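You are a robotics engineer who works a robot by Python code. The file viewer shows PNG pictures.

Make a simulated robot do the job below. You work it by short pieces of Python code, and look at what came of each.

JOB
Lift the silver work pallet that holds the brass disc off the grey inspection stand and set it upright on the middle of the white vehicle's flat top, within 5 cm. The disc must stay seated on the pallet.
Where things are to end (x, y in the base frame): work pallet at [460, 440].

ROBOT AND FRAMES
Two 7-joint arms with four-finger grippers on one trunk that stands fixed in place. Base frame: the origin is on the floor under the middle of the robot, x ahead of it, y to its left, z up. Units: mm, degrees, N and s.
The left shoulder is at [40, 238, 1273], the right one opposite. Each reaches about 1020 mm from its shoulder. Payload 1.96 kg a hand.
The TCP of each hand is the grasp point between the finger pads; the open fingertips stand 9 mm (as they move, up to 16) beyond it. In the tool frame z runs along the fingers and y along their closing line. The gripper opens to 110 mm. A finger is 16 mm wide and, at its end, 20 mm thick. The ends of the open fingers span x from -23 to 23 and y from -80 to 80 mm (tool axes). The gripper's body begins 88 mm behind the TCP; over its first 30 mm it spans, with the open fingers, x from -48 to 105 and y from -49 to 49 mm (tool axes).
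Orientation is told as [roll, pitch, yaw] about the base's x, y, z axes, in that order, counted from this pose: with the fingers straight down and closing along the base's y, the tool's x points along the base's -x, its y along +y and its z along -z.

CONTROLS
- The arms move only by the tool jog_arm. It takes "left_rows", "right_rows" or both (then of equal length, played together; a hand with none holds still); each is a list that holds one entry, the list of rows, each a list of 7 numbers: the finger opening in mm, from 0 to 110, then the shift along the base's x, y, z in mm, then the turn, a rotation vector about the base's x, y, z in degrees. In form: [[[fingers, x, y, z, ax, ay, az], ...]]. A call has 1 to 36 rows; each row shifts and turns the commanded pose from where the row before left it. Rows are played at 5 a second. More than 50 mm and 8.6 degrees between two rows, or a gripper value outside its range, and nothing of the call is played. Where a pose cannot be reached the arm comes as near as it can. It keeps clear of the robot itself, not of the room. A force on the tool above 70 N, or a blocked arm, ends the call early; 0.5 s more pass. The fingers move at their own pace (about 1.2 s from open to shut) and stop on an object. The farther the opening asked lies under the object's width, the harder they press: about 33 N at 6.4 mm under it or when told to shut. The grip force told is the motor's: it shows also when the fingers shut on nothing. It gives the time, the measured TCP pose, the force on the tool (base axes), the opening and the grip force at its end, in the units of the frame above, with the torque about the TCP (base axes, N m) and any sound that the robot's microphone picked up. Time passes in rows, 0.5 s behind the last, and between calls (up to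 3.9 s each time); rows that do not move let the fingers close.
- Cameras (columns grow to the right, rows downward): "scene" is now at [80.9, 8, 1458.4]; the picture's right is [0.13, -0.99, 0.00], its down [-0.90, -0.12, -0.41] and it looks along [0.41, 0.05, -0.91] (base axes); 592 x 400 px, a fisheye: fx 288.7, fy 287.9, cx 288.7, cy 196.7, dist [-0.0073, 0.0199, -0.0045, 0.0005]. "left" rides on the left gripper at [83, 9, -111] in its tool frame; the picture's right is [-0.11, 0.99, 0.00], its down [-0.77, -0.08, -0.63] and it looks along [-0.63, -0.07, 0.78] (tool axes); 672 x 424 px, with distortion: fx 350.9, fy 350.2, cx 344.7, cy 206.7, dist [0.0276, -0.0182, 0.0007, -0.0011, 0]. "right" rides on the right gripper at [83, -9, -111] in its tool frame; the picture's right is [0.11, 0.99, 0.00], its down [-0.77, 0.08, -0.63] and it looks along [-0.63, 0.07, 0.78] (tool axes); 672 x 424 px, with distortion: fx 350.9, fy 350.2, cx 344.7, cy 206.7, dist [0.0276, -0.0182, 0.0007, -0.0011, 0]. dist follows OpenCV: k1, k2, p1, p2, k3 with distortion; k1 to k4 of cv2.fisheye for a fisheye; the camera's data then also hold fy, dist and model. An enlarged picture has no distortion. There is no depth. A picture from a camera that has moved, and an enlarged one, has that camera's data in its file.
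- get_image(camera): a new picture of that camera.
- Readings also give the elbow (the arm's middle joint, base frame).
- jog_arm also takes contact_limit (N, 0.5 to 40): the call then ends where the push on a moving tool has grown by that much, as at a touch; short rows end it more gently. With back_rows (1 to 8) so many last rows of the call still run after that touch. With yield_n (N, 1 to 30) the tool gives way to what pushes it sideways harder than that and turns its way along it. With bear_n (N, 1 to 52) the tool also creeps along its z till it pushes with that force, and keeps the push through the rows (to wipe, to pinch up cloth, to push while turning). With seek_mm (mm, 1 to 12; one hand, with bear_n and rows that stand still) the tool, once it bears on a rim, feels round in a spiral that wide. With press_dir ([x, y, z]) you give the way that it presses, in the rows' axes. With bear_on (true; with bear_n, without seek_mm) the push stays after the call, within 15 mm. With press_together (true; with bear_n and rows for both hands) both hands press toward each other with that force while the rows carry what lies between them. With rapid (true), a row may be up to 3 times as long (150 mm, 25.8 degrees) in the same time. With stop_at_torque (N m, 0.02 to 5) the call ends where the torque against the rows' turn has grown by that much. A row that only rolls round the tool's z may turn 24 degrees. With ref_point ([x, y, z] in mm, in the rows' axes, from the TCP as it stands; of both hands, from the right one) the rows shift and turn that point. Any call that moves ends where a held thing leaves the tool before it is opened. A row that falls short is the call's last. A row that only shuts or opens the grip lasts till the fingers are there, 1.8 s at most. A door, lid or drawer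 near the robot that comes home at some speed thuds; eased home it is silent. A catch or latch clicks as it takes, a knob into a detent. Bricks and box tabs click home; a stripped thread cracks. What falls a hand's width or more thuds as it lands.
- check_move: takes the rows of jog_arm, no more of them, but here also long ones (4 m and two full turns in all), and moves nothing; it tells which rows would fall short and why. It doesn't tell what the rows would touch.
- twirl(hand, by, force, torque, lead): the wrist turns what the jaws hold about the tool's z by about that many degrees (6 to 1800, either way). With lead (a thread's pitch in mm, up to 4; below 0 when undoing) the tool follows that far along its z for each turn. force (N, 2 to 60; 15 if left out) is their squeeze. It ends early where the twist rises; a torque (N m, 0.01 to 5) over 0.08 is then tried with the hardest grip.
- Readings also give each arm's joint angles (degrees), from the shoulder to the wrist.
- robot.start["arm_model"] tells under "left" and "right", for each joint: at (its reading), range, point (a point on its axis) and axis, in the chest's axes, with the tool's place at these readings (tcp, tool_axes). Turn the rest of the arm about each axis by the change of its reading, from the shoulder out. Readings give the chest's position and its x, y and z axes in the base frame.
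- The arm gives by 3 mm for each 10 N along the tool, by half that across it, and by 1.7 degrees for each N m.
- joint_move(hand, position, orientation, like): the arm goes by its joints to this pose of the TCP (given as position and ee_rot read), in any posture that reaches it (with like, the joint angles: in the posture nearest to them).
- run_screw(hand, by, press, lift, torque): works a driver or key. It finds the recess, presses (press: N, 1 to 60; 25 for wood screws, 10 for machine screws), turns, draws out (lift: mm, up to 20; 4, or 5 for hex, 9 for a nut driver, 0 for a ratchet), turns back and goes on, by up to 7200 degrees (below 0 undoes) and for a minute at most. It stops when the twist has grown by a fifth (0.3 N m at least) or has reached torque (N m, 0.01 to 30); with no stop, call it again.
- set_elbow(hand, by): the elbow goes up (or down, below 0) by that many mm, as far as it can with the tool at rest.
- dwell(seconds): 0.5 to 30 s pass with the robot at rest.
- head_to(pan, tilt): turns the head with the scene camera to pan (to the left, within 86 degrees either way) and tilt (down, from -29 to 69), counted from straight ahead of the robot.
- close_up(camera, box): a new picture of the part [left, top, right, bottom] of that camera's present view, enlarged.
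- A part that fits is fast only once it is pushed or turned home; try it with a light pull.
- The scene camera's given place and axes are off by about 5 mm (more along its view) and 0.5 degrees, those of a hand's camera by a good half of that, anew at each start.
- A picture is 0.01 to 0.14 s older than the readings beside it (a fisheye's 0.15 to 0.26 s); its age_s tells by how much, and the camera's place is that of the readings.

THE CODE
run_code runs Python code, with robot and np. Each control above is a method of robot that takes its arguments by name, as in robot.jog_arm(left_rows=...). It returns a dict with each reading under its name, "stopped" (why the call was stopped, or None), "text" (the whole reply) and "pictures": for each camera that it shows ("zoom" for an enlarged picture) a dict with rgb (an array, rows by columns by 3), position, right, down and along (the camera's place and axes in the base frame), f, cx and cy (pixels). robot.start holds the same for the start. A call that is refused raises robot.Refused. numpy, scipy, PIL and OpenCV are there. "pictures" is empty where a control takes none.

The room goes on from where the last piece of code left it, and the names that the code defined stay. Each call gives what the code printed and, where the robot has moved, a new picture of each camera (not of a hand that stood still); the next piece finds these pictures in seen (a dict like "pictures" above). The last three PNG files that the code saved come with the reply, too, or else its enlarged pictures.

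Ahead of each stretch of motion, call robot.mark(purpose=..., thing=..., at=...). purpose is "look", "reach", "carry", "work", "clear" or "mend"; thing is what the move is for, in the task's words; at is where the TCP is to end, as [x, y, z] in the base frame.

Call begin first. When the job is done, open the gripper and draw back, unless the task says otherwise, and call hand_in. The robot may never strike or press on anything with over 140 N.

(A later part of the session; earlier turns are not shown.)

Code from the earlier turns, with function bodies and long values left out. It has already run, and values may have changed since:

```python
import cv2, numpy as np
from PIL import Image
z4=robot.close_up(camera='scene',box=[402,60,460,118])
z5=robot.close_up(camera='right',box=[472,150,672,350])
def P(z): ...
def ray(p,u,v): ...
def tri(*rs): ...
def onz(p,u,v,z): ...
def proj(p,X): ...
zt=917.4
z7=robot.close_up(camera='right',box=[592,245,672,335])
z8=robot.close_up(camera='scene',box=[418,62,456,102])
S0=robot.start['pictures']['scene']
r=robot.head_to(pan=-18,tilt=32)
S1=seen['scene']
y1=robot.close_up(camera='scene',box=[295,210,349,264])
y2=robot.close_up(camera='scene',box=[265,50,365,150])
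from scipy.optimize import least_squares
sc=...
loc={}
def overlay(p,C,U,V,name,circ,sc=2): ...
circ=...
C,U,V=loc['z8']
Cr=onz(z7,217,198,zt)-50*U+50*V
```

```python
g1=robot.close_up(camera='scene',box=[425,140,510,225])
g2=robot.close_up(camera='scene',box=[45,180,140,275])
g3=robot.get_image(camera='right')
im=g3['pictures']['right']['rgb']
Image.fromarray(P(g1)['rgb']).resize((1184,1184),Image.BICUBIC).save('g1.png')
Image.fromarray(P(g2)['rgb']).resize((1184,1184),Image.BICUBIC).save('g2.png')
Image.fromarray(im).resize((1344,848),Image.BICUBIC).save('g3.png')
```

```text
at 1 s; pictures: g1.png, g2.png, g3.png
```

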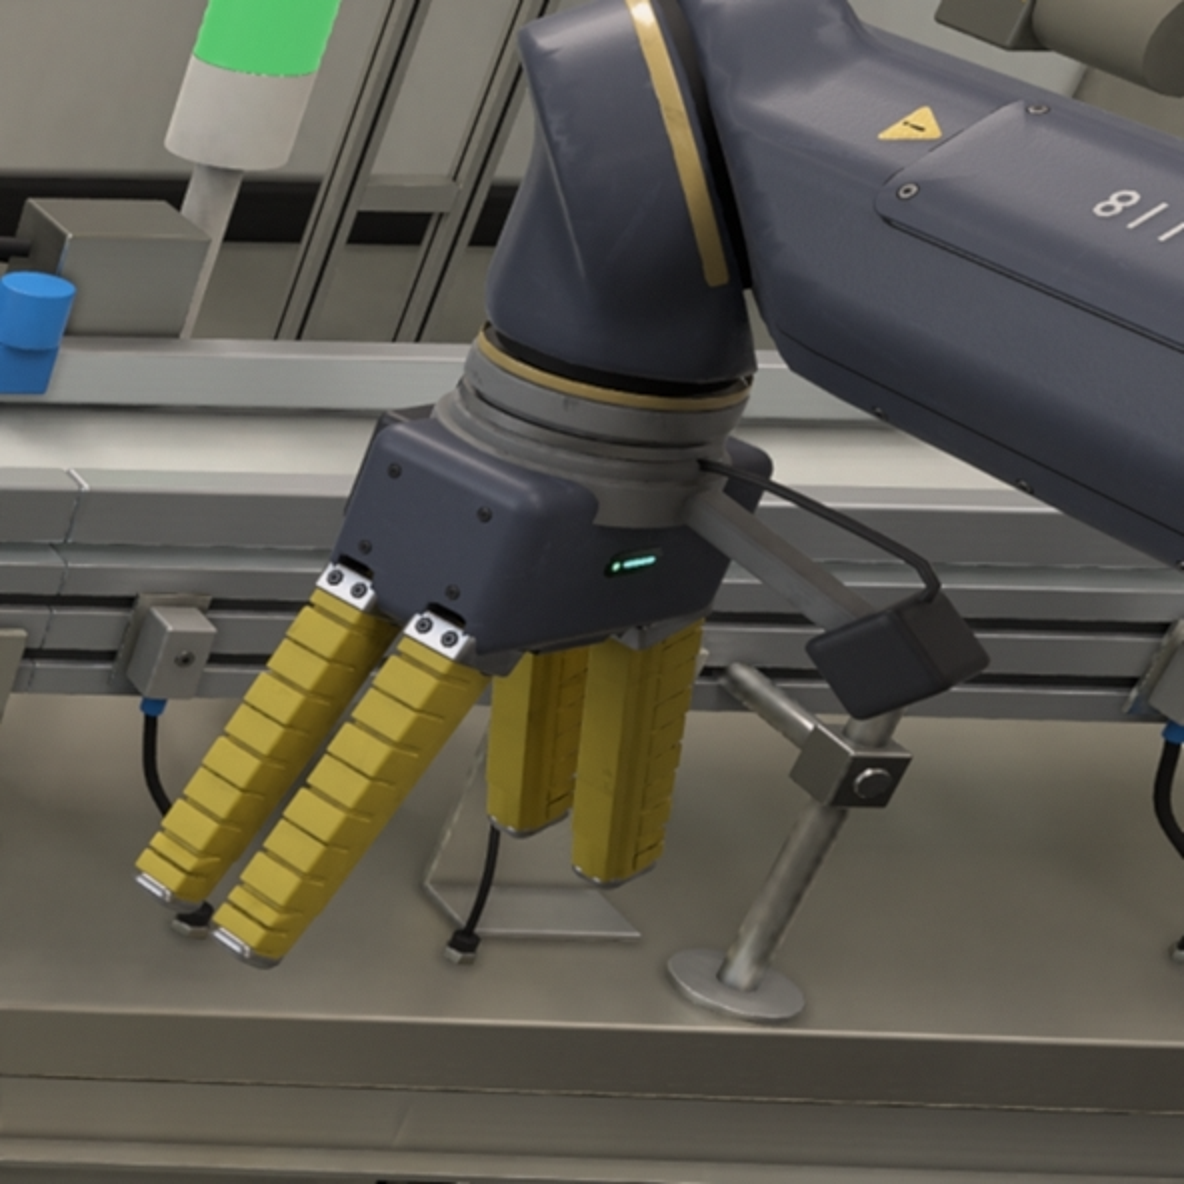

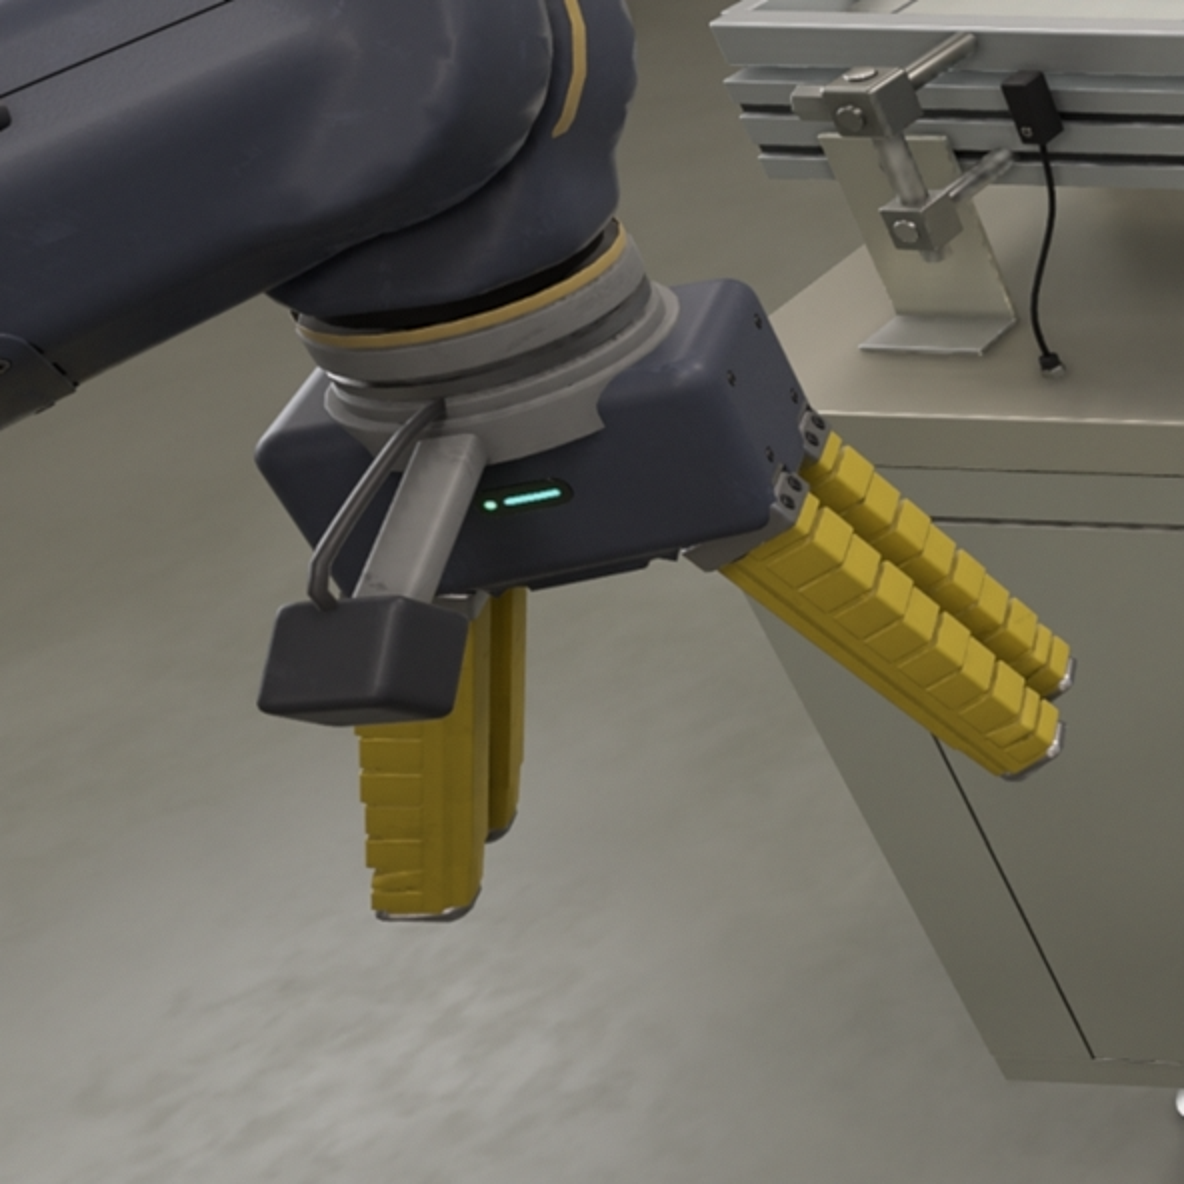

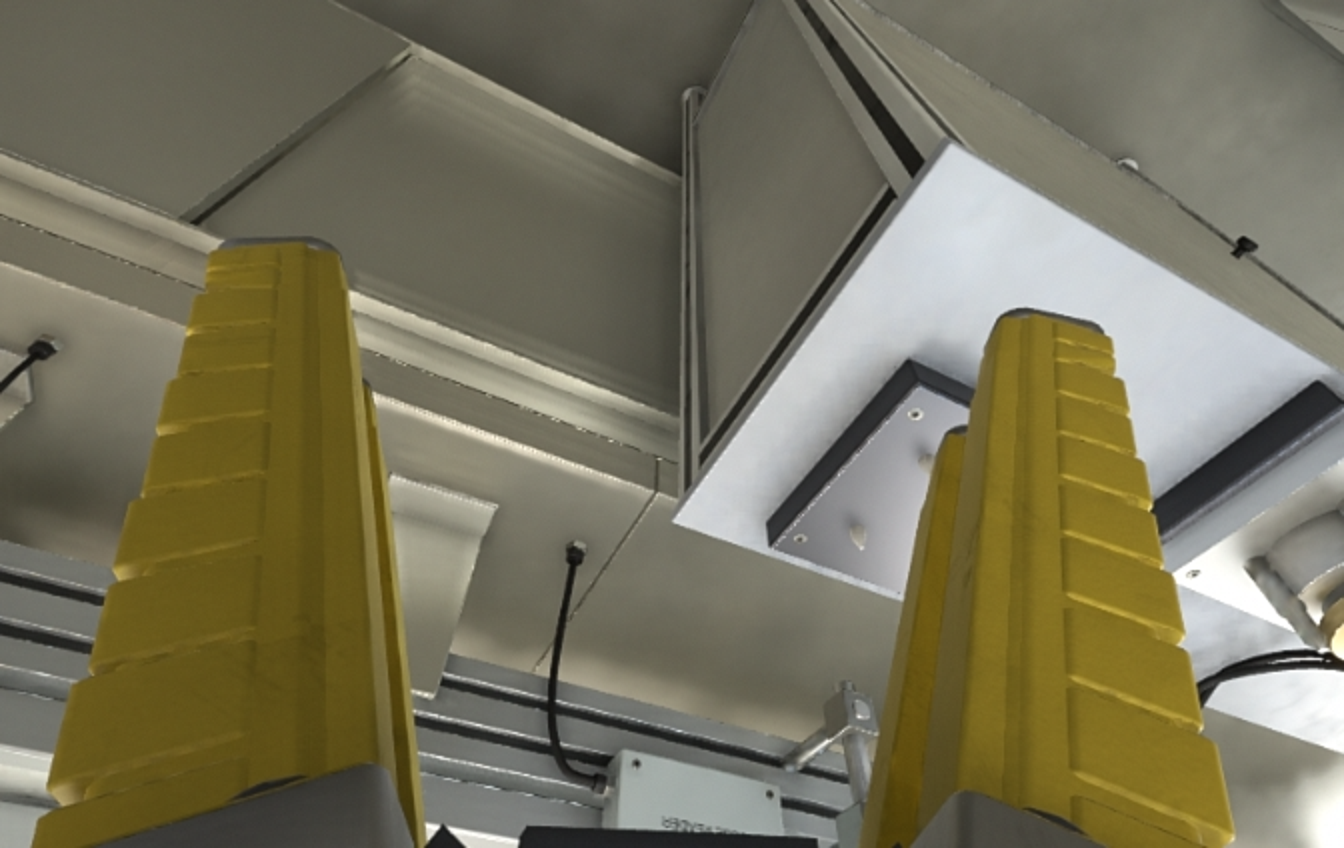

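```python
from scipy.spatial.transform import Rotation as Rot
R0=np.diag([-1.,1,-1])
def Rm(e): return Rot.from_euler('xyz',e,degrees=True).as_matrix()@R0
pr=g3['pictures']['right']
tp=np.array(robot.start['right_position']);TR=Rm(robot.start['right_ee_rot'])
def toolx(u,v,x,p=pr,tp=tp,TR=TR):
    o,d=ray(p,u,v);o=TR.T@(o-tp);d=TR.T@d
    return o+d*(x-o[0])/d[0]
print('left finger (pic) inner silhouette')
for uv in [(340,252),(347,275),(352,320),(362,400),(378,550),(390,680),(396,770)]:
    print(uv,[toolx(uv[0]/2,uv[1]/2,x)[1:] for x in (11,15,19)])
print('far finger')
for uv in [(372,390),(385,470),(405,650),(423,840)]:
    print(uv,[toolx(uv[0]/2,uv[1]/2,x)[1:] for x in (-19,-15,-11)])
print('outer')
for uv in [(210,255),(165,385),(128,503),(50,790)]:
    print(uv,toolx(uv[0]/2,uv[1]/2,23))
print('right finger inner')
for uv in [(997,322),(983,355),(972,410),(955,530),(935,700),(920,825)]:
    print(uv,[toolx(uv[0]/2,uv[1]/2,x)[1:] for x in (11,15,19)])
for uv in [(943,437),(920,520),(890,690),(862,840)]:
    print(uv,[toolx(uv[0]/2,uv[1]/2,x)[1:] for x in (-19,-15,-11)])
print('tip',[toolx(u/2,v/2,22) for u,v in [(222,242),(310,237),(1020,309),(1100,326)]])
```

```text
left finger (pic) inner silhouette
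(340, 252) [array([-71.3,  21.9]), array([-67.8,  14.5]), array([-64.3,   7.2])]
(347, 275) [array([-66.7,  12.9]), array([-63.4,   6.1]), array([-60.1,  -0.8])]
(352, 320) [array([-60.1,  -2.7]), array([-57.2,  -8.7]), array([-54.3, -14.7])]
(362, 400) [array([-50.7, -24.8]), array([-48.3, -29.6]), array([-45.9, -34.4])]
(378, 550) [array([-38.5, -53.8]), array([-36.8, -57. ]), array([-35.1, -60.1])]
(390, 680) [array([-31.5, -71. ]), array([-30.2, -73.2]), array([-28.8, -75.4])]
(396, 770) [array([-27.9, -80.2]), array([-26.8, -81.9]), array([-25.6, -83.6])]
far finger
(372, 390) [array([-67.7,  14.8]), array([-65.3,   9.9]), array([-63. ,   4.9])]
(385, 470) [array([-56.7, -10. ]), array([-54.8, -14. ]), array([-52.9, -17.9])]
(405, 650) [array([-40.8, -49.1]), array([-39.5, -51.5]), array([-38.2, -53.9])]
(423, 840) [array([-30.3, -75.6]), array([-29.4, -77. ]), array([-28.5, -78.4])]
outer
(210, 255) [ 23.  -79.2  -5.4]
(165, 385) [ 23.  -67.6 -39.3]
(128, 503) [ 23.  -60.4 -59.2]
(50, 790) [ 23.  -49.2 -88. ]
right finger inner
(997, 322) [array([67.7, 19. ]), array([63.6, 11.8]), array([59.5,  4.7])]
(983, 355) [array([59.9,  5.1]), array([56.2, -1.3]), array([52.6, -7.7])]
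(972, 410) [array([ 51.6, -13.6]), array([ 48.4, -19. ]), array([ 45.1, -24.4])]
(955, 530) [array([ 39.5, -43.1]), array([ 36.9, -46.9]), array([ 34.4, -50.7])]
(935, 700) [array([ 29. , -69.8]), array([ 27. , -72.1]), array([ 25. , -74.4])]
(920, 825) [array([ 23.7, -83.1]), array([ 22. , -84.7]), array([ 20.3, -86.2])]
(943, 437) [array([64.9, 15. ]), array([62.1, 10.1]), array([59.3,  5.1])]
(920, 520) [array([ 51.9, -12.8]), array([ 49.6, -16.6]), array([ 47.3, -20.5])]
(890, 690) [array([ 36.7, -51.2]), array([ 35. , -53.5]), array([ 33.3, -55.9])]
(862, 840) [array([ 27.7, -73.5]), array([ 26.3, -75. ]), array([ 25. , -76.5])]
tip [array([ 22. , -80.9,   1.1]), array([ 22. , -68.4,   6.1]), array([22. , 63. ,  5.1]), array([22. , 77.1,  1.4])]
at 1 s; pictures: none, as the robot has not moved
```

```python
AM=robot.start['arm_model']['right'];CH=np.array(robot.start['chest position'])
def fk(q,full=False):
    R=np.eye(3);t=np.zeros(3);pts=[];axs=[]
    for i in range(7):
        p=np.array(AM['point'][i]);a=np.array(AM['axis'][i]);a=a/np.linalg.norm(a)
        pts.append(R@p+t+CH);axs.append(R@a)
        Ri=Rot.from_rotvec(a*np.radians(q[i]-AM['at'][i])).as_matrix()
        t=R@(p-Ri@p)+t;R=R@Ri
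    X=R@np.array(AM['tcp'])+t+CH;T=R@np.array(AM['tool_axes']).T
    return (X,T,np.array(pts),np.array(axs)) if full else (X,T)
def pose(head,t):
    h=np.radians(head);t=np.radians(t)
    z=np.array([np.sin(t)*np.cos(h),np.sin(t)*np.sin(h),-np.cos(t)])
    x=np.array([np.cos(t)*np.cos(h),np.cos(t)*np.sin(h),np.sin(t)])
    return np.c_[x,np.cross(z,x),z]
def eul(R): return Rot.from_matrix(R@R0.T).as_euler('xyz',degrees=True)
lo,hi=np.array(AM['range']).T
def ik(X,R,q0,w=0.01):
    def f(q):
        x,T=fk(q)
        return np.r_[x-X,200*Rot.from_matrix(T@R.T).as_rotvec(),w*(q-q0)]
    s=least_squares(f,np.clip(q0,lo+1,hi-1),bounds=(lo,hi));return s.x,np.linalg.norm(s.fun[:6])
rng=np.random.default_rng(0)
for X,R in [([739,-344,946],pose(24,78)),([460,440,897],pose(58,78))]:
    print(X,eul(R))
    for k in range(10):
        q,e=ik(np.array(X,float),R,np.r_[rng.uniform(20,100),rng.uniform(0,60),rng.uniform(-90,0),80,rng.uniform(-150,150,3)])
        if e<1: print(q,fk(q,True)[2][3])
print(robot.check_move.__doc__)
# body size of the gripper
def ov_tool(p,tp,TR,name,items):
    im=cv2.resize(np.ascontiguousarray(P(p)['rgb']),None,fx=2,fy=2,interpolation=cv2.INTER_CUBIC)
    for pts,col in items:
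        for x in pts:
            q=proj(p,tp+TR@np.array(x))*2+.5
            cv2.circle(im,(int(q[0]),int(q[1])),2,col,-1)
    Image.fromarray(im).save(name)
th=np.linspace(0,2*np.pi,60)
ring=lambda r,z:[(r*np.cos(a),r*np.sin(a),z) for a in th]
rect=lambda a,b,z:[(s*a,k*b,z) for s in(-1,1) for k in np.linspace(-1,1,20)]+[(k*a,s*b,z) for s in(-1,1) for k in np.linspace(-1,1,20)]
g4=robot.close_up(camera='scene',box=[425,105,560,240])
ov_tool(g4,tp,TR,'g4.png',[(ring(40,-172),(255,0,0)),(rect(30,49,-95),(0,255,0)),(rect(23,80,1),(0,0,255)),(ring(45,-228),(255,0,255))])
```

```text
[739, -344, 946] [   0.   78. -156.]
[  35.4   52.6  -50.1   91.1 -164.     8.5   40.5] [ 224.7 -574.1 1049.2]
[  54.1  -19.2   80.2   91.1  164.   113.9 -130.6] [ 390.4 -123.3 1025.8]
[  19.4   29.9   -6.5   91.1 -126.3   39.2  -41.3] [ 198.9 -455.3  919.8]
[  32.8   51.1  -45.3   91.1 -148.8    9.9   22.3] [ 219.9 -567.8 1036.3]
[ 40.2  54.6 -58.3  91.1 164.    8.3  76.3] [ 233.3 -582.6 1070.5]
[  38.7   54.   -55.8   91.1   -2.3   -8.  -110.3] [ 230.6 -580.3 1064.2]
[  21.1   37.   -16.5   91.1 -123.7   29.6  -30.6] [ 198.8 -496.7  948.9]
[ 40.3  54.7 -58.5  91.1 163.3   8.3  77. ] [ 233.5 -582.8 1071. ]
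[  21.7    9.5   18.7   91.1 -141.7   66.4  -67.5] [ 229.7 -321.4  880.2]
[  29.    48.3  -37.7   91.1   53.3  -13.6 -172. ] [ 212.6 -555.1 1014.5]
[460, 440, 897] [  -0.   78. -122.]
[  69.9  -23.  -124.7   76.3   -7.2  -58.3  -46.3] [ 405.8  -40.2 1118.3]
[ 30.9 -16.3 -75.3  76.3 152.6  34.1  36.6] [260.3 -83.5 919.8]
[  69.9  -23.  -124.7   76.3  141.6   58.3  102.5] [ 405.8  -40.2 1118.3]
[  27.6  -17.2  -71.2   76.3   -7.5  -32.7 -134.4] [241.1 -77.4 911.1]
None
at 1 s; pictures: g4.png
```

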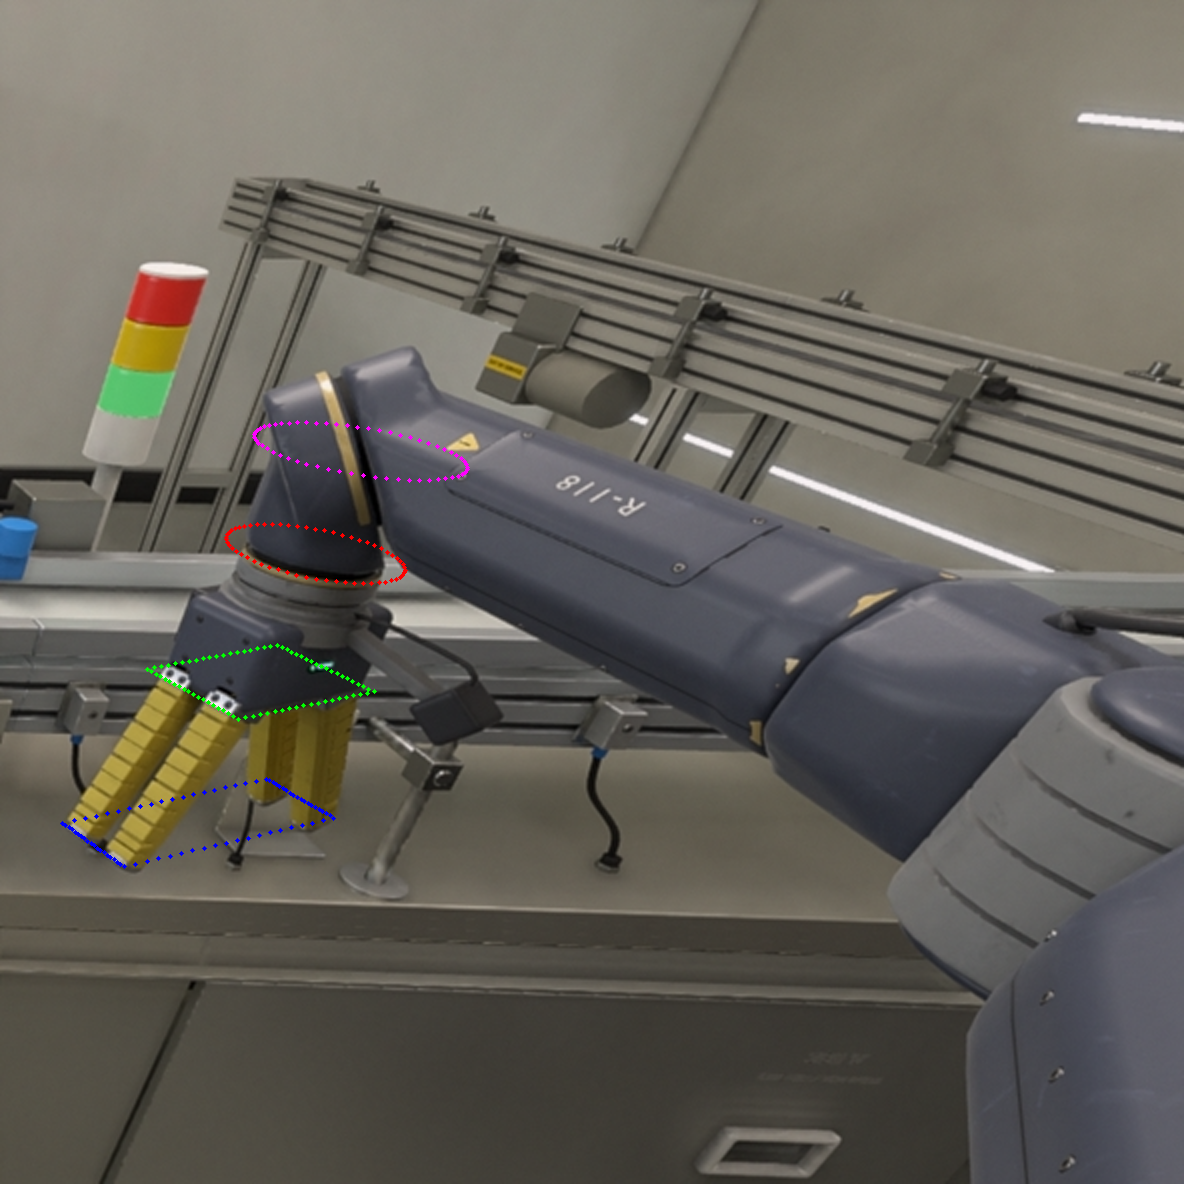

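```python
def rows_to(X0,Ra,way,g=110):
    rows=[];X=np.array(X0,float);R=Ra
    for Xn,Rn in way:
        Xn=np.array(Xn,float)
        rows.append([float(g),*map(float,Xn-X),*map(float,Rot.from_matrix(Rn@R.T).as_rotvec(degrees=True))]);X=Xn;R=Rn
    return rows
G=np.array([739.5,-344,946.5]);H=np.array([np.cos(np.radians(24)),np.sin(np.radians(24)),0])
PRE=G-110*H+[0,0,45]
way=[(tp+(PRE-tp)*s,pose(-180+204*s,78*s)) for s in np.linspace(0,1,9)[1:]]
c=robot.check_move(right_rows=[rows_to(tp,TR,way)]);print(c)
for hd in (50,60,75,90):
    w2=way+[(G,pose(24,78)),(G+[0,0,60],pose(24,78)),([640,-200,1010],pose(24+(hd-24)*.25,78)),([520,100,1000],pose(24+(hd-24)*.65,78)),([460,440,950],pose(hd,78)),([460,440,895],pose(hd,78))]
    c=robot.check_move(right_rows=[rows_to(tp,TR,w2)]);print(hd,c['text'])
```

```text
{'stopped': None, 'text': 'right hand would fall short: row 6, 7, 8 (row 6: joint 3, 5 at its end (1 is at the shoulder); short by 38.0 mm and 24.0 degrees; another posture of the arm reaches the last pose)', 'right hand would fall short': 'row 6, 7, 8 (row 6: joint 3, 5 at its end (1 is at the shoulder); short by 38.0 mm and 24.0 degrees; another posture of the arm reaches the last pose)', 'pictures': {}}
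50 right hand would fall short: row 6, 7, 8, 9, 10, 11, 12, 13, 14 (row 6: joint 3, 5 at its end (1 is at the shoulder); short by 38.0 mm and 24.0 degrees; another posture of the arm reaches the last pose)
60 right hand would fall short: row 6, 7, 8, 9, 10, 11, 12, 13, 14 (row 6: joint 3, 5 at its end (1 is at the shoulder); short by 38.0 mm and 24.0 degrees; another posture of the arm reaches the last pose)
75 right hand would fall short: row 6, 7, 8, 9, 10, 11, 12, 13, 14 (row 6: joint 3, 5 at its end (1 is at the shoulder); short by 38.0 mm and 24.0 degrees; another posture of the arm reaches the last pose)
90 right hand would fall short: row 6, 7, 8, 9, 10, 11, 12, 13, 14 (row 6: joint 3, 5 at its end (1 is at the shoulder); short by 38.0 mm and 24.0 degrees; another posture of the arm reaches the last pose)
at 1 s; pictures: scene
```

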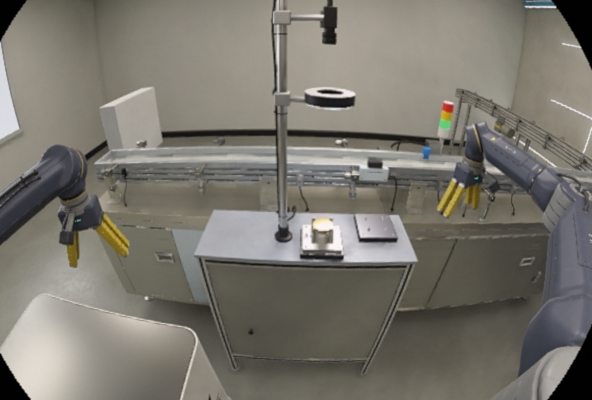

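```python
def ik3(X,R,q0,j3):
    def f(q):
        x,T=fk(q)
        return np.r_[x-X,200*Rot.from_matrix(T@R.T).as_rotvec(),q[2]-j3,0.001*(q-q0)]
    s=least_squares(f,q0);return s.x,np.linalg.norm(s.fun[:6])
for name,X,R in [('pre',PRE,pose(24,78)),('G',G,pose(24,78)),('lift',G+[0,0,60],pose(24,78)),('m1',[640,-200,1010],pose(35,78)),('m2',[540,100,1000],pose(55,78)),('pl60',[460,440,895],pose(60,78)),('pl75',[460,440,895],pose(75,78)),('pl90',[460,440,895],pose(90,78))]:
    print(name)
    for j3 in (-60,-80,-100,-120):
        q,e=ik3(np.array(X,float),R,np.array([50,20,j3,85,0,-40,-80.]),j3)
        print('  ',q,round(e,1),fk(q,True)[2][3])
```

```text
pre
   [ 35.7  71.1 -60.  108.5 -34.7 -14.2 -67.7] 0.0 [ 152.8 -647.5 1143.8]
   [ 51.4  72.9 -80.  108.5 -47.6 -19.6 -48.3] 0.0 [ 169.6 -651.4 1176.3]
   [  67.5   72.9 -100.   108.5  -52.6  -25.3  -36.8] 0.0 [ 186.8 -651.4 1205.3]
   [  83.1   71.1 -120.   108.5  -54.5  -31.8  -27.5] 0.0 [ 207.1 -647.4 1235.7]
G
   [ 41.3  55.  -60.   91.1 -17.2  -8.5 -93.3] 0.0 [ 235.5 -584.  1075. ]
   [ 54.1  57.5 -80.   91.1 -50.4 -15.6 -48.6] 0.0 [ 257.7 -594.  1121.7]
   [  67.3   57.5 -100.    91.1  -56.2  -24.5  -30.6] 0.0 [ 282.  -594.  1164.9]
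   [  80.    55.  -120.    91.1  -55.3  -34.5  -18. ] 0.0 [ 310.3 -583.9 1208.2]
lift
   [  45.8   58.1  -60.    96.7   11.6  -13.  -116.2] 0.0 [ 236.5 -598.6 1104.4]
   [ 59.3  60.6 -80.   96.7 -24.8 -15.  -71.6] 0.0 [ 253.8 -607.7 1151.9]
   [  73.2   60.6 -100.    96.7  -41.7  -21.3  -44.7] 0.0 [ 273.2 -607.6 1195.9]
   [  86.6   58.1 -120.    96.7  -47.6  -29.7  -27.1] 0.0 [ 296.6 -598.6 1240.8]
m1
   [  40.5   55.6  -60.   116.3   10.7  -25.3 -114.7] 0.0 [ 230.2 -587.  1075.1]
   [ 55.2  58.5 -80.  116.3 -10.5 -26.7 -86.5] 0.0 [ 255.7 -598.4 1129.4]
   [  70.3   58.5 -100.   116.3  -24.4  -31.6  -64.1] 0.0 [ 281.7 -598.4 1179.8]
   [  85.    55.6 -120.   116.3  -32.5  -39.2  -45.5] 0.0 [ 311.1 -587.  1232.1]
m2
   [  35.2   23.6  -60.   119.3   27.8  -44.3 -140.8] 0.0 [ 293.8 -389.   941.4]
   [  50.8   28.7  -80.   119.3    8.7  -41.5 -110.5] 0.0 [ 356.5 -422.2 1022.1]
   [  66.8   28.7 -100.   119.3   -6.8  -45.3  -80.9] 0.0 [ 408.7 -422.2 1108.5]
   [  82.5   23.6 -120.   119.3  -15.9  -54.7  -53.2] 0.0 [ 451.1 -388.9 1201.5]
pl60
   [  19.7  -20.4  -60.    76.     7.   -29.3 -164.5] 0.0 [192.1 -57.3 897. ]
   [  35.2  -15.   -80.    76.   -10.1  -33.4 -119.4] 0.0 [285.9 -92.3 933.3]
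   [  51.   -15.  -100.    76.   -15.3  -42.4  -83.4] 0.0 [ 361.9  -92.3 1004.3]
   [  66.4  -20.4 -120.    76.   -11.7  -53.   -53. ] 0.0 [ 404.3  -57.2 1095.5]
pl75
   [  26.7  -17.4  -60.    72.9   50.1  -29.5 -200.2] 0.0 [240.3 -78.3 910.3]
   [  40.5  -12.5  -80.    72.9   24.8  -17.6 -157.8] 0.0 [ 320.3 -110.3  953.3]
   [  54.8  -12.5 -100.    72.9  -21.4  -18.9  -88.5] 0.0 [ 383.9 -110.3 1023.1]
   [  68.7  -17.4 -120.    72.9  -35.4  -31.7  -44.6] 0.0 [ 419.1  -78.2 1106.8]
pl90
   [  33.9  -17.2  -60.    64.5 -111.    38.9  -69.3] 0.0 [284.8 -80.2 937.9]
   [  45.7  -13.   -80.    64.5  105.   -20.9 -233.7] 0.0 [ 347.2 -106.8  980.7]
   [  58.   -13.  -100.    64.5   -8.2    7.4 -114.8] 0.0 [ 396.1 -106.8 1043. ]
   [  69.8  -17.2 -120.    64.5  -96.7  -19.8    7.5] 0.0 [ 422.9  -80.1 1113.7]
at 1 s; pictures: none, as the robot has not moved
```

```python
PRE=G-105*H+[0,0,40]
qpre,e=ik3(PRE,pose(24,79),np.array([50,20,-95,85,0,-40,-80.]),-95)
q0=np.array(AM['at']);print(PRE,qpre,eul(pose(24,79)))
for s in np.linspace(0,1,13):
    X,T,pts,_=fk(q0+(qpre-q0)*s,True)
    tips=np.array([X+T@np.array([a,b,9]) for a in(-23,23) for b in(-80,-55,55,80)])
    print(round(s,2),X,T[:,2].round(2),'minz',tips[:,2].min().round(),'d pallet',np.linalg.norm((tips-G)[:,:2],axis=1).min().round(),'wrist',pts[5],'cam',X+T@np.array([95,-9,-111]))
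```

```text
[ 643.6 -386.7  986.5] [ 62.7  72.  -95.  107.3 -54.9 -25.2 -35.8] [   0.   79. -156.]
0.0 [ 559.4 -722.7 1061.4] [ 0.  0. -1.] minz 1052.0 d pallet 337.0 wrist [ 559.4 -722.7 1289.3] cam [ 464.4 -731.6 1172.4]
0.08 [ 584.3 -703.9 1038.1] [ 0.1 -0.  -1. ] minz 1024.0 d pallet 323.0 wrist [ 562.7 -702.  1265. ] cam [ 490.5 -749.  1141.1]
0.17 [ 608.3 -678.  1016.9] [ 0.2  0.  -1. ] minz 994.0 d pallet 312.0 wrist [ 563.5 -681.  1240.4] cam [ 528.2 -754.  1113. ]
0.25 [ 629.9 -646.2  998.5] [ 0.3  0.1 -0.9] minz 966.0 d pallet 298.0 wrist [ 561.8 -660.  1215.6] cam [ 570.9 -743.7 1090.4]
0.33 [ 647.7 -609.9  983.7] [ 0.4  0.1 -0.9] minz 941.0 d pallet 247.0 wrist [ 557.5 -638.8 1190.9] cam [ 611.6 -718.6 1074.8]
0.42 [ 661.2 -571.1  973. ] [ 0.5  0.2 -0.8] minz 922.0 d pallet 185.0 wrist [ 550.6 -617.7 1166.7] cam [ 644.3 -681.8 1067.3]
0.5 [ 670.  -532.   966.6] [ 0.6  0.3 -0.8] minz 907.0 d pallet 131.0 wrist [ 541.3 -596.7 1143.2] cam [ 665.  -638.1 1067.4]
0.58 [ 674.2 -494.7  964.4] [ 0.6  0.4 -0.7] minz 898.0 d pallet 93.0 wrist [ 529.5 -575.9 1120.6] cam [ 671.9 -592.4 1073.4]
0.67 [ 674.4 -461.2  965.8] [ 0.7  0.4 -0.6] minz 897.0 d pallet 74.0 wrist [ 515.5 -555.3 1099.2] cam [ 665.3 -548.8 1082.7]
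0.75 [ 671.  -432.9  969.8] [ 0.8  0.5 -0.5] minz 905.0 d pallet 64.0 wrist [ 499.2 -535.2 1079.2] cam [ 647.3 -509.3 1092.4]
0.83 [ 664.5 -410.8  975.4] [ 0.8  0.5 -0.4] minz 920.0 d pallet 75.0 wrist [ 481.  -515.5 1060.9] cam [ 620.9 -474.5 1099.8]
0.92 [ 655.3 -395.5  981.3] [ 0.8  0.4 -0.3] minz 940.0 d pallet 90.0 wrist [ 460.9 -496.3 1044.4] cam [ 589.7 -443.7 1103. ]
1.0 [ 643.6 -386.7  986.5] [ 0.9  0.4 -0.2] minz 962.0 d pallet 107.0 wrist [ 439.2 -477.7 1030. ] cam [ 556.9 -415.4 1100.9]
at 1 s; pictures: none, as the robot has not moved
```

```python
PRE=G-135*H+[0,0,105]
qpre,e=ik3(PRE,pose(24,79),np.array([50,20,-95,85,0,-40,-80.]),-97)
print(PRE,qpre,eul(pose(24,79)))
for s in np.linspace(0,1,13):
    X,T,pts,_=fk(q0+(qpre-q0)*s,True)
    tips=np.array([X+T@np.array([a,b,9]) for a in(-23,23) for b in(-80,-55,55,80)])
    print(round(s,2),X,T[:,2].round(2),'minz',tips[:,2].min().round(),'d pallet',np.linalg.norm((tips-G)[:,:2],axis=1).min().round(),'wrist',pts[5],'cam',X+T@np.array([95,-9,-111]))
```

```text
[ 616.2 -398.9 1051.5] [ 70.6  79.1 -97.  115.4 -43.2 -21.2 -47. ] [   0.   79. -156.]
0.0 [ 559.4 -722.7 1061.4] [ 0.  0. -1.] minz 1052.0 d pallet 337.0 wrist [ 559.4 -722.7 1289.3] cam [ 464.4 -731.6 1172.4]
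0.08 [ 581.6 -700.9 1043.4] [ 0.1  0.  -1. ] minz 1030.0 d pallet 322.0 wrist [ 558.7 -703.3 1270.1] cam [ 487.9 -749.2 1144.9]
0.17 [ 602.6 -672.3 1027.9] [ 0.2  0.1 -1. ] minz 1006.0 d pallet 312.0 wrist [ 555.8 -683.7 1250.7] cam [ 523.8 -753.5 1120.8]
0.25 [ 620.8 -638.3 1015.9] [ 0.3  0.1 -0.9] minz 983.0 d pallet 297.0 wrist [ 550.7 -663.8 1231.2] cam [ 564.7 -741.8 1102.8]
0.33 [ 635.1 -600.5 1008. ] [ 0.4  0.2 -0.9] minz 963.0 d pallet 237.0 wrist [ 543.3 -643.8 1212.1] cam [ 603.1 -715.1 1093.3]
0.42 [ 645.1 -561.3 1004.6] [ 0.5  0.3 -0.8] minz 951.0 d pallet 176.0 wrist [ 533.8 -623.7 1193.4] cam [ 632.8 -677.4 1092.9]
0.5 [ 650.7 -522.8 1005.6] [ 0.6  0.4 -0.8] minz 944.0 d pallet 129.0 wrist [ 522.  -603.7 1175.4] cam [ 649.7 -634.  1100.9]
0.58 [ 652.3 -487.4 1010.5] [ 0.6  0.4 -0.7] minz 942.0 d pallet 104.0 wrist [ 508.2 -583.9 1158.4] cam [ 652.6 -590.2 1114.8]
0.67 [ 650.3 -456.7 1018.3] [ 0.7  0.5 -0.6] minz 948.0 d pallet 88.0 wrist [ 492.4 -564.3 1142.6] cam [ 642.2 -549.5 1131.2]
0.75 [ 645.3 -432.1 1027.7] [ 0.8  0.5 -0.4] minz 962.0 d pallet 92.0 wrist [ 474.7 -545.  1128.1] cam [ 621.1 -513.7 1146.9]
0.83 [ 637.9 -414.3 1037.3] [ 0.8  0.5 -0.3] minz 981.0 d pallet 104.0 wrist [ 455.3 -526.1 1115.3] cam [ 592.9 -482.3 1158.9]
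0.92 [ 628.2 -403.4 1045.6] [ 0.8  0.5 -0.3] minz 1004.0 d pallet 119.0 wrist [ 434.2 -507.7 1104.1] cam [ 561.2 -454.1 1165.5]
1.0 [ 616.2 -398.9 1051.5] [ 0.9  0.4 -0.2] minz 1027.0 d pallet 134.0 wrist [ 411.8 -489.9 1095. ] cam [ 529.5 -427.6 1165.9]
at 1 s; pictures: none, as the robot has not moved
```

```python
PRE=G-140*H+[0,0,118]
qpre,e=ik3(PRE,pose(24,79),qpre,-97)
robot.mark(purpose='reach',thing='silver work pallet',at=[float(v) for v in G])
r=robot.joint_move(hand='right',position=[float(v) for v in PRE],orientation=[0,79,-156],like=[float(v) for v in qpre])
print(r['text']);print(qpre)
```

```text
time_s: 6.4
left_position: [635.3, 271.4, 1085.3]
left_ee_rot: [-0.1, -0.1, 4.5]
left_contact_force: [0.5, 0.1, 0.0]
left_torque: [0.01, 0.01, 0.02]
left_finger_gap: 110.0
left_gripper_force: 0.0
left_joint angles: [86.1, 41.7, -77.7, 92.0, 130.7, -124.1, 97.7]
left_elbow: [393.8, 505.8, 1255.0]
right_position: [612.2, -401.5, 1064.8]
right_ee_rot: [0.6, 78.9, -155.5]
right_contact_force: [0.5, -0.3, -0.2]
right_torque: [-0.03, 0.01, -0.01]
right_finger_gap: 109.9
right_gripper_force: 0.1
right_joint angles: [71.7, 80.3, -96.6, 116.7, -40.2, -20.1, -50.1]
right_elbow: [140.9, -672.2, 1237.3]
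chest position: [-0.2, 0.2, 1272.5]
chest axes: [[1.0, 0.0, 0.0], [0.0, 1.0, 0.0], [0.0, 0.0, 1.0]]
head pan, tilt: [-18.1, 32.0]
[ 72.   80.3 -97.  116.8 -40.  -20.2 -50.2]
at 6 s; pictures: scene, right
```

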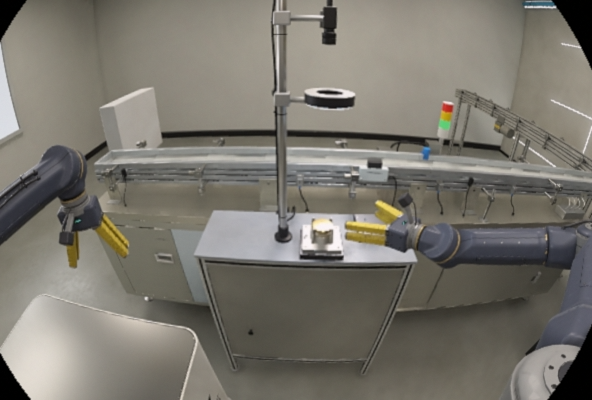

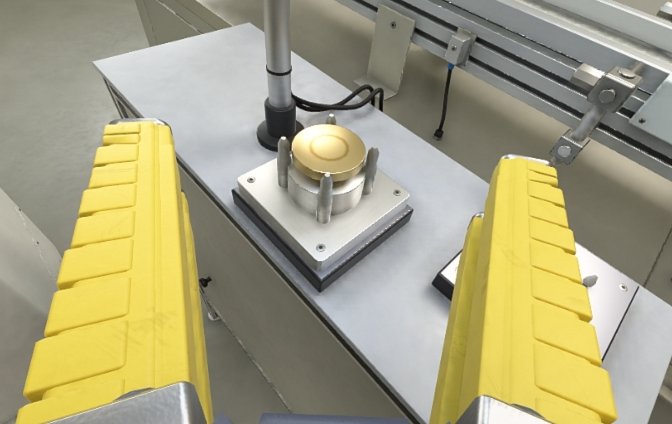

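```python
h1=robot.close_up(camera='right',box=[225,105,425,295])
Image.fromarray(P(h1)['rgb']).resize((1344,848),Image.BICUBIC).save('h1.png')
h2=robot.close_up(camera='right',box=[262,108,392,228])
Image.fromarray(P(h2)['rgb']).resize((1344,848),Image.BICUBIC).save('h2.png')
Xc=np.array(r['right_position']);Rc=Rm(r['right_ee_rot'])
for hd in (55,65,72):
    w2=[(G-60*H+[0,0,15],pose(24,80)),(G,pose(24,80)),(G+[0,0,60],pose(24,80)),([640,-200,1010],pose(24+(hd-24)*.25,80)),([520,100,1000],pose(24+(hd-24)*.65,80)),([460,440,950],pose(hd,80)),([460,440,893],pose(hd,80))]
    c=robot.check_move(right_rows=[rows_to(Xc,Rc,w2)]);print(hd,c['text'])
```

```text
55 every row is in reach
65 every row is in reach
72 every row is in reach
at 6 s; pictures: scene, h1.png, h2.png
```

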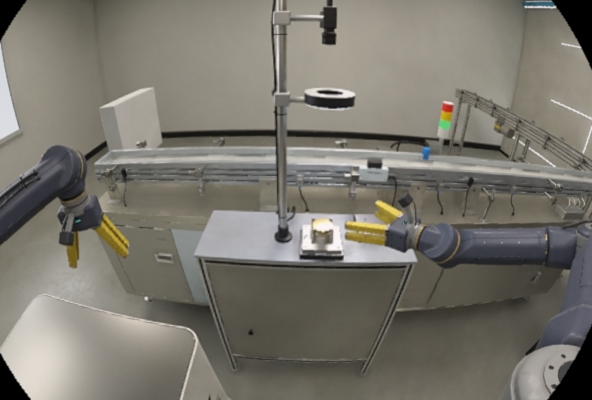

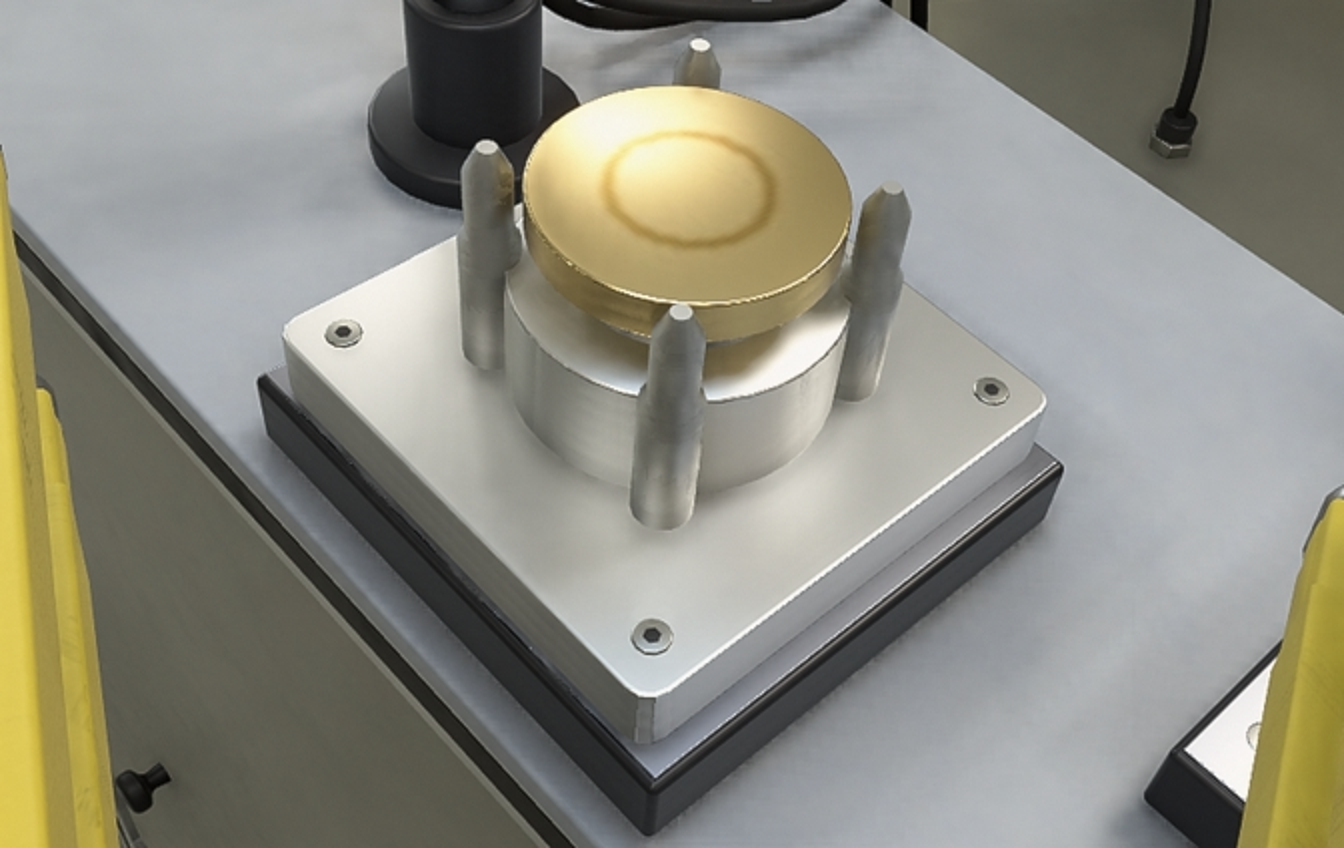

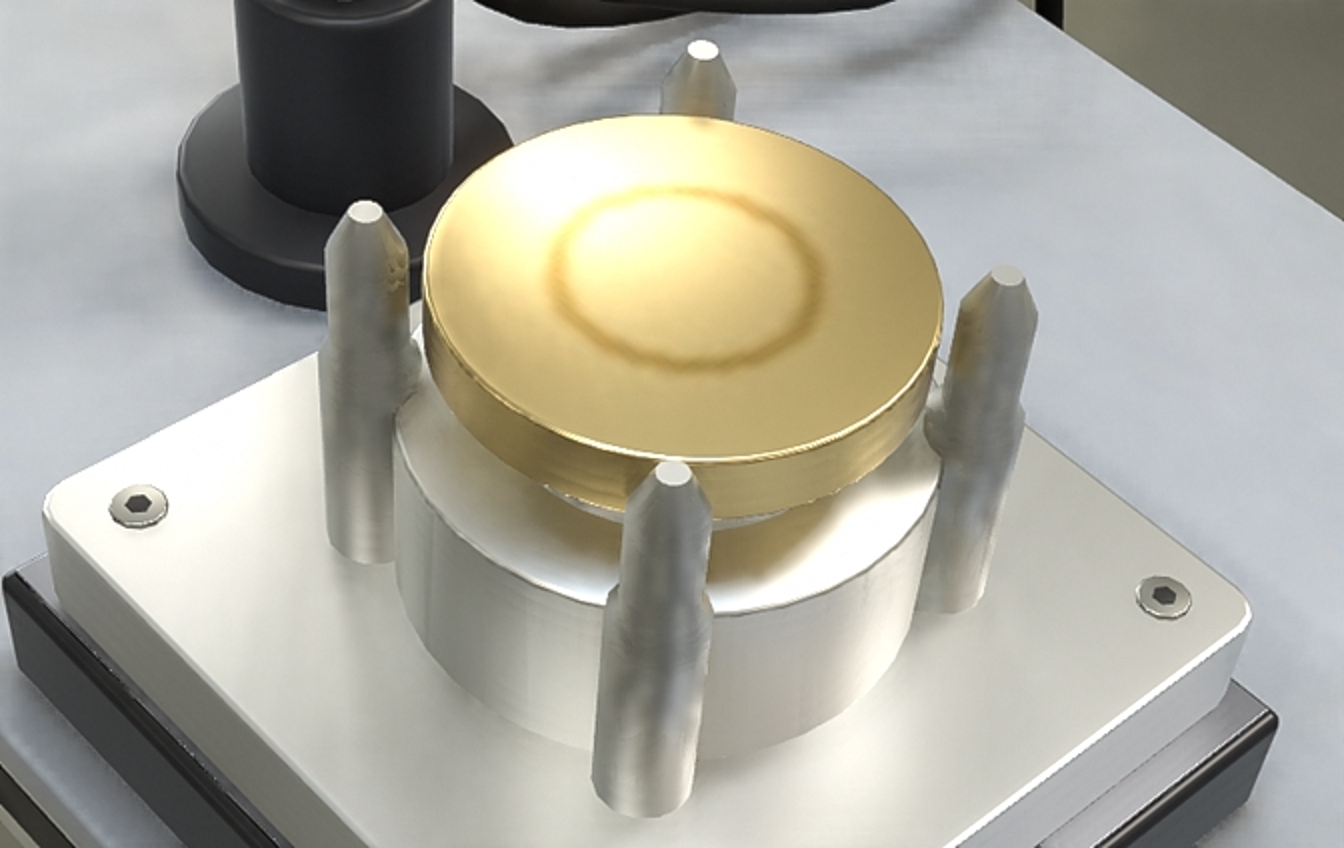

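```python
hf=lambda u,v:((u-.5)/2,(v-.5)/2)
obs={'sNR':[(h1,*hf(652,636)),(z4,394,430),(y1,425,377),(z5,651,168)],
'sFR':[(h1,*hf(991,389)),(z4,455,265),(y1,402,218),(z7,217,198)],
'sNL':[(h1,*hf(343,332)),(z4,136,339),(y1,166,368)],
'pNR':[(h2,*hf(673,473)),(z4,435,252),(y1,375,228)],
'pFR':[(h2,*hf(1007,275)),(z4,470,159),(y1,363,144),(z7,520,375)],
'pNL':[(h2,*hf(365,211)),(z4,282,201),(y1,229,223)],
'pFL':[(h2,*hf(703,50)),(z4,320,111),(y1,227,139)]}
for k,o in obs.items(): print(k,tri(*[ray(*a) for a in o]))
M={'sNR':(-50,-50,0),'sFR':(50,-50,0),'sNL':(-50,50,0),'pNR':(-27.6,-27.6,55),'pFR':(27.6,-27.6,55),'pNL':(-27.6,27.6,55),'pFL':(27.6,27.6,55)}
def fitp(ob,x0=(739,-344,917,-21)):
    def f(x):
        Rz=Rot.from_euler('z',x[3],degrees=True).as_matrix()
        return np.concatenate([proj(p,x[:3]+Rz@np.array(M[k]))-(u,v) for k,(p,u,v) in ob.items()])
    s=least_squares(f,np.array(x0,float));return s.x,s.fun
x,res=fitp({k:o[0] for k,o in obs.items()});print(x,res)
U=np.array([np.cos(np.radians(x[3])),np.sin(np.radians(x[3])),0]);V=np.array([-U[1],U[0],0])
circ=[(0,0,35,0,(255,0,0)),(0,0,35,28,(255,0,0)),(0,0,31,50,(0,0,255))]+[(a,b,rr,h,(0,160,0)) for a in(-27.6,27.6) for b in (-27.6,27.6) for rr,h in ((6,0),(6,32),(5,48))]
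overlay(h2,x[:3],U,V,'o1.png',circ)
```

```text
sNR (array([ 672.9, -371. ,  919.2]), [4.9, 1.2, 2.0, 3.2])
sFR (array([ 766.6, -406.8,  918.6]), [5.5, 1.8, 2.2, 3.1])
sNL (array([ 702.8, -276.3,  924.8]), [0.9, 1.6, 0.9])
pNR (array([ 695.1, -356. ,  979.5]), [0.5, 1.3, 1.1])
pFR (array([ 753.4, -377.9,  973.5]), [5.1, 1.6, 1.8, 3.2])
pNL (array([ 715.6, -305.1,  978.7]), [0.3, 1.3, 1.1])
pFL (array([ 765.5, -324.4,  979. ]), [0.3, 1.4, 1.4])
[ 736.7 -337.2  918.9  -20.9] [ 0.2 -0.3  0.6  1.   1.2  1.4 -0.8 -1.1  0.3 -0.8 -0.6  0.5  0.   0.3]
at 6 s; pictures: o1.png
```

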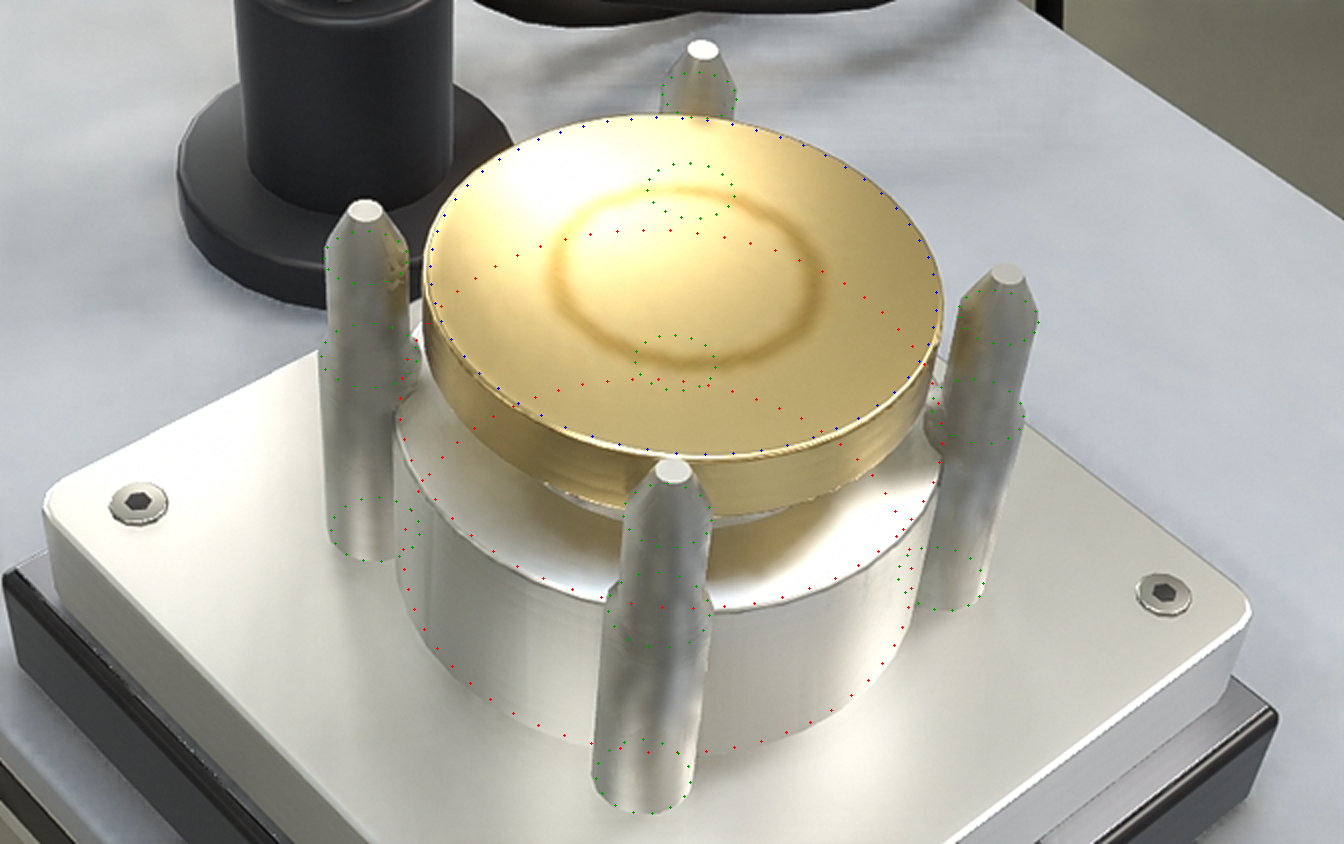

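```python
def adj(p,d):
    p=dict(P(p));B=np.c_[p['right'],p['down'],p['along']]
    p['position']=p['position']+B@d[:3];B=B@Rot.from_rotvec(d[3:],degrees=True).as_matrix()
    p['right'],p['down'],p['along']=B.T;return p
ishand=lambda p:P(p)['position'][2]<1400
# mirror pairs on the fingers (pixels of the 2x start picture), on the side faces
pairs=[((194,295),(1128,375)),((166,381),(1145,463)),((128,501),(1172,575)),((76,683),(1217,743)),((209,252),(1111,338))]
def ba(obs):
    def f(x):
        Rz=Rot.from_euler('z',x[3],degrees=True).as_matrix();dh=x[5:11];ds=x[11:17];o=[]
        for k,l in obs.items():
            X=x[:3]+x[4]*Rz@np.array(M[k])
            for p,u,v in l:
                oo,d=ray(adj(p,dh if ishand(p) else ds),u,v)
                o+=list(np.cross(X-oo,d)/(0.3+np.linalg.norm(X-oo)/700))
        pa=adj(pr,dh)
        for a,b in pairs:
            A=toolx(*hf(*a),23,pa);B=toolx(*hf(*b),23,pa);o+=[(A[1]+B[1])/1.0,(A[2]-B[2])/1.0]
        return np.r_[o,dh[:3]/2.5,dh[3:]/.3,ds[:3]/5,ds[3:]/.5,(x[4]-1)/.02]
    s=least_squares(f,np.r_[738,-341,918,-21,1,np.zeros(12)])
    return s.x,np.sqrt(np.diag(np.linalg.inv(s.jac.T@s.jac))),s.cost
np.set_printoptions(precision=2)
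for a,b in pairs: print(toolx(*hf(*a),23),toolx(*hf(*b),23))
xb,sd,cost=ba(obs);print(xb,sd,cost)
```

```text
[ 23.   -75.45 -17.67] [ 23.    73.07 -16.1 ]
[ 23.   -68.07 -38.42] [ 23.    64.11 -38.66]
[ 23.   -60.67 -58.89] [ 23.    56.74 -58.89]
[ 23.   -52.85 -79.37] [ 23.    49.81 -79.26]
[ 23.   -80.03  -4.34] [23.   75.86 -4.29]
[ 739.9  -338.75  917.76  -20.97    1.01    1.17   -0.86   -0.34   -0.05
    0.28    0.07   -3.7     0.79   -4.73    0.02   -0.2    -0.18] [2.37 1.38 2.84 0.32 0.01 0.46 1.36 2.37 0.22 0.15 0.1  3.92 3.95 1.93
 0.25 0.27 0.14] 5.280577201684285
at 6 s; pictures: none, as the robot has not moved
```

```python
from scipy.spatial.transform import Slerp
from math import comb
def bez(Ps,s):
    n=len(Ps)-1;return sum(comb(n,i)*s**i*(1-s)**(n-i)*np.array(p,float) for i,p in enumerate(Ps))
ease=lambda s:s*s*(3-2*s)
def curve(Ps,Ra,Rb,n):
    sl=Slerp([0,1],Rot.from_matrix([Ra,Rb]))
    return [(bez(Ps,ease(k/n)),sl(ease(k/n)).as_matrix()) for k in range(1,n+1)]
def show(r):
    for k in r:
        if k.startswith('right') or k in('stopped','time_s') or 'sound' in k: print(k,r[k])
def cur(r): return np.array(r['right_position']),Rm(r['right_ee_rot'])
RG=pose(24,82)
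G=xb[:3]+4*H+[0,0,28.5]
A=G-42*H+[0,0,10]
Xc,Rc=cur(r)
rows=rows_to(Xc,Rc,curve([Xc,A-55*H+[0,0,20],A],Rc,RG,9))
print(robot.check_move(right_rows=[rows])['text'])
robot.mark(purpose='reach',thing='silver work pallet',at=[float(v) for v in G])
r=robot.jog_arm(right_rows=[rows]);show(r);print(A,eul(RG))
h3=robot.close_up(camera='right',box=[180,50,500,330])
Image.fromarray(P(h3)['rgb']).resize((1344,848),Image.BICUBIC).save('h3.png')
```

```text
every row is in reach
stopped None
time_s 8.6
right_position [705.0, -353.9, 956.4]
right_ee_rot [1.2, 82.0, -154.6]
right_contact_force [0.3, 0.4, 1.3]
right_torque [-0.01, 0.01, -0.01]
right_finger_gap 109.9
right_gripper_force 0.0
right_joint angles [56.9, 61.8, -88.3, 96.1, -62.8, -25.5, -30.1]
right_elbow [239.6, -612.8, 1142.7]
right joints allow a turn about the tool's z of [360.0, -170.0]
[ 705.19 -354.21  956.26] [   0.   82. -156.]
at 9 s; pictures: scene, right, h3.png
```

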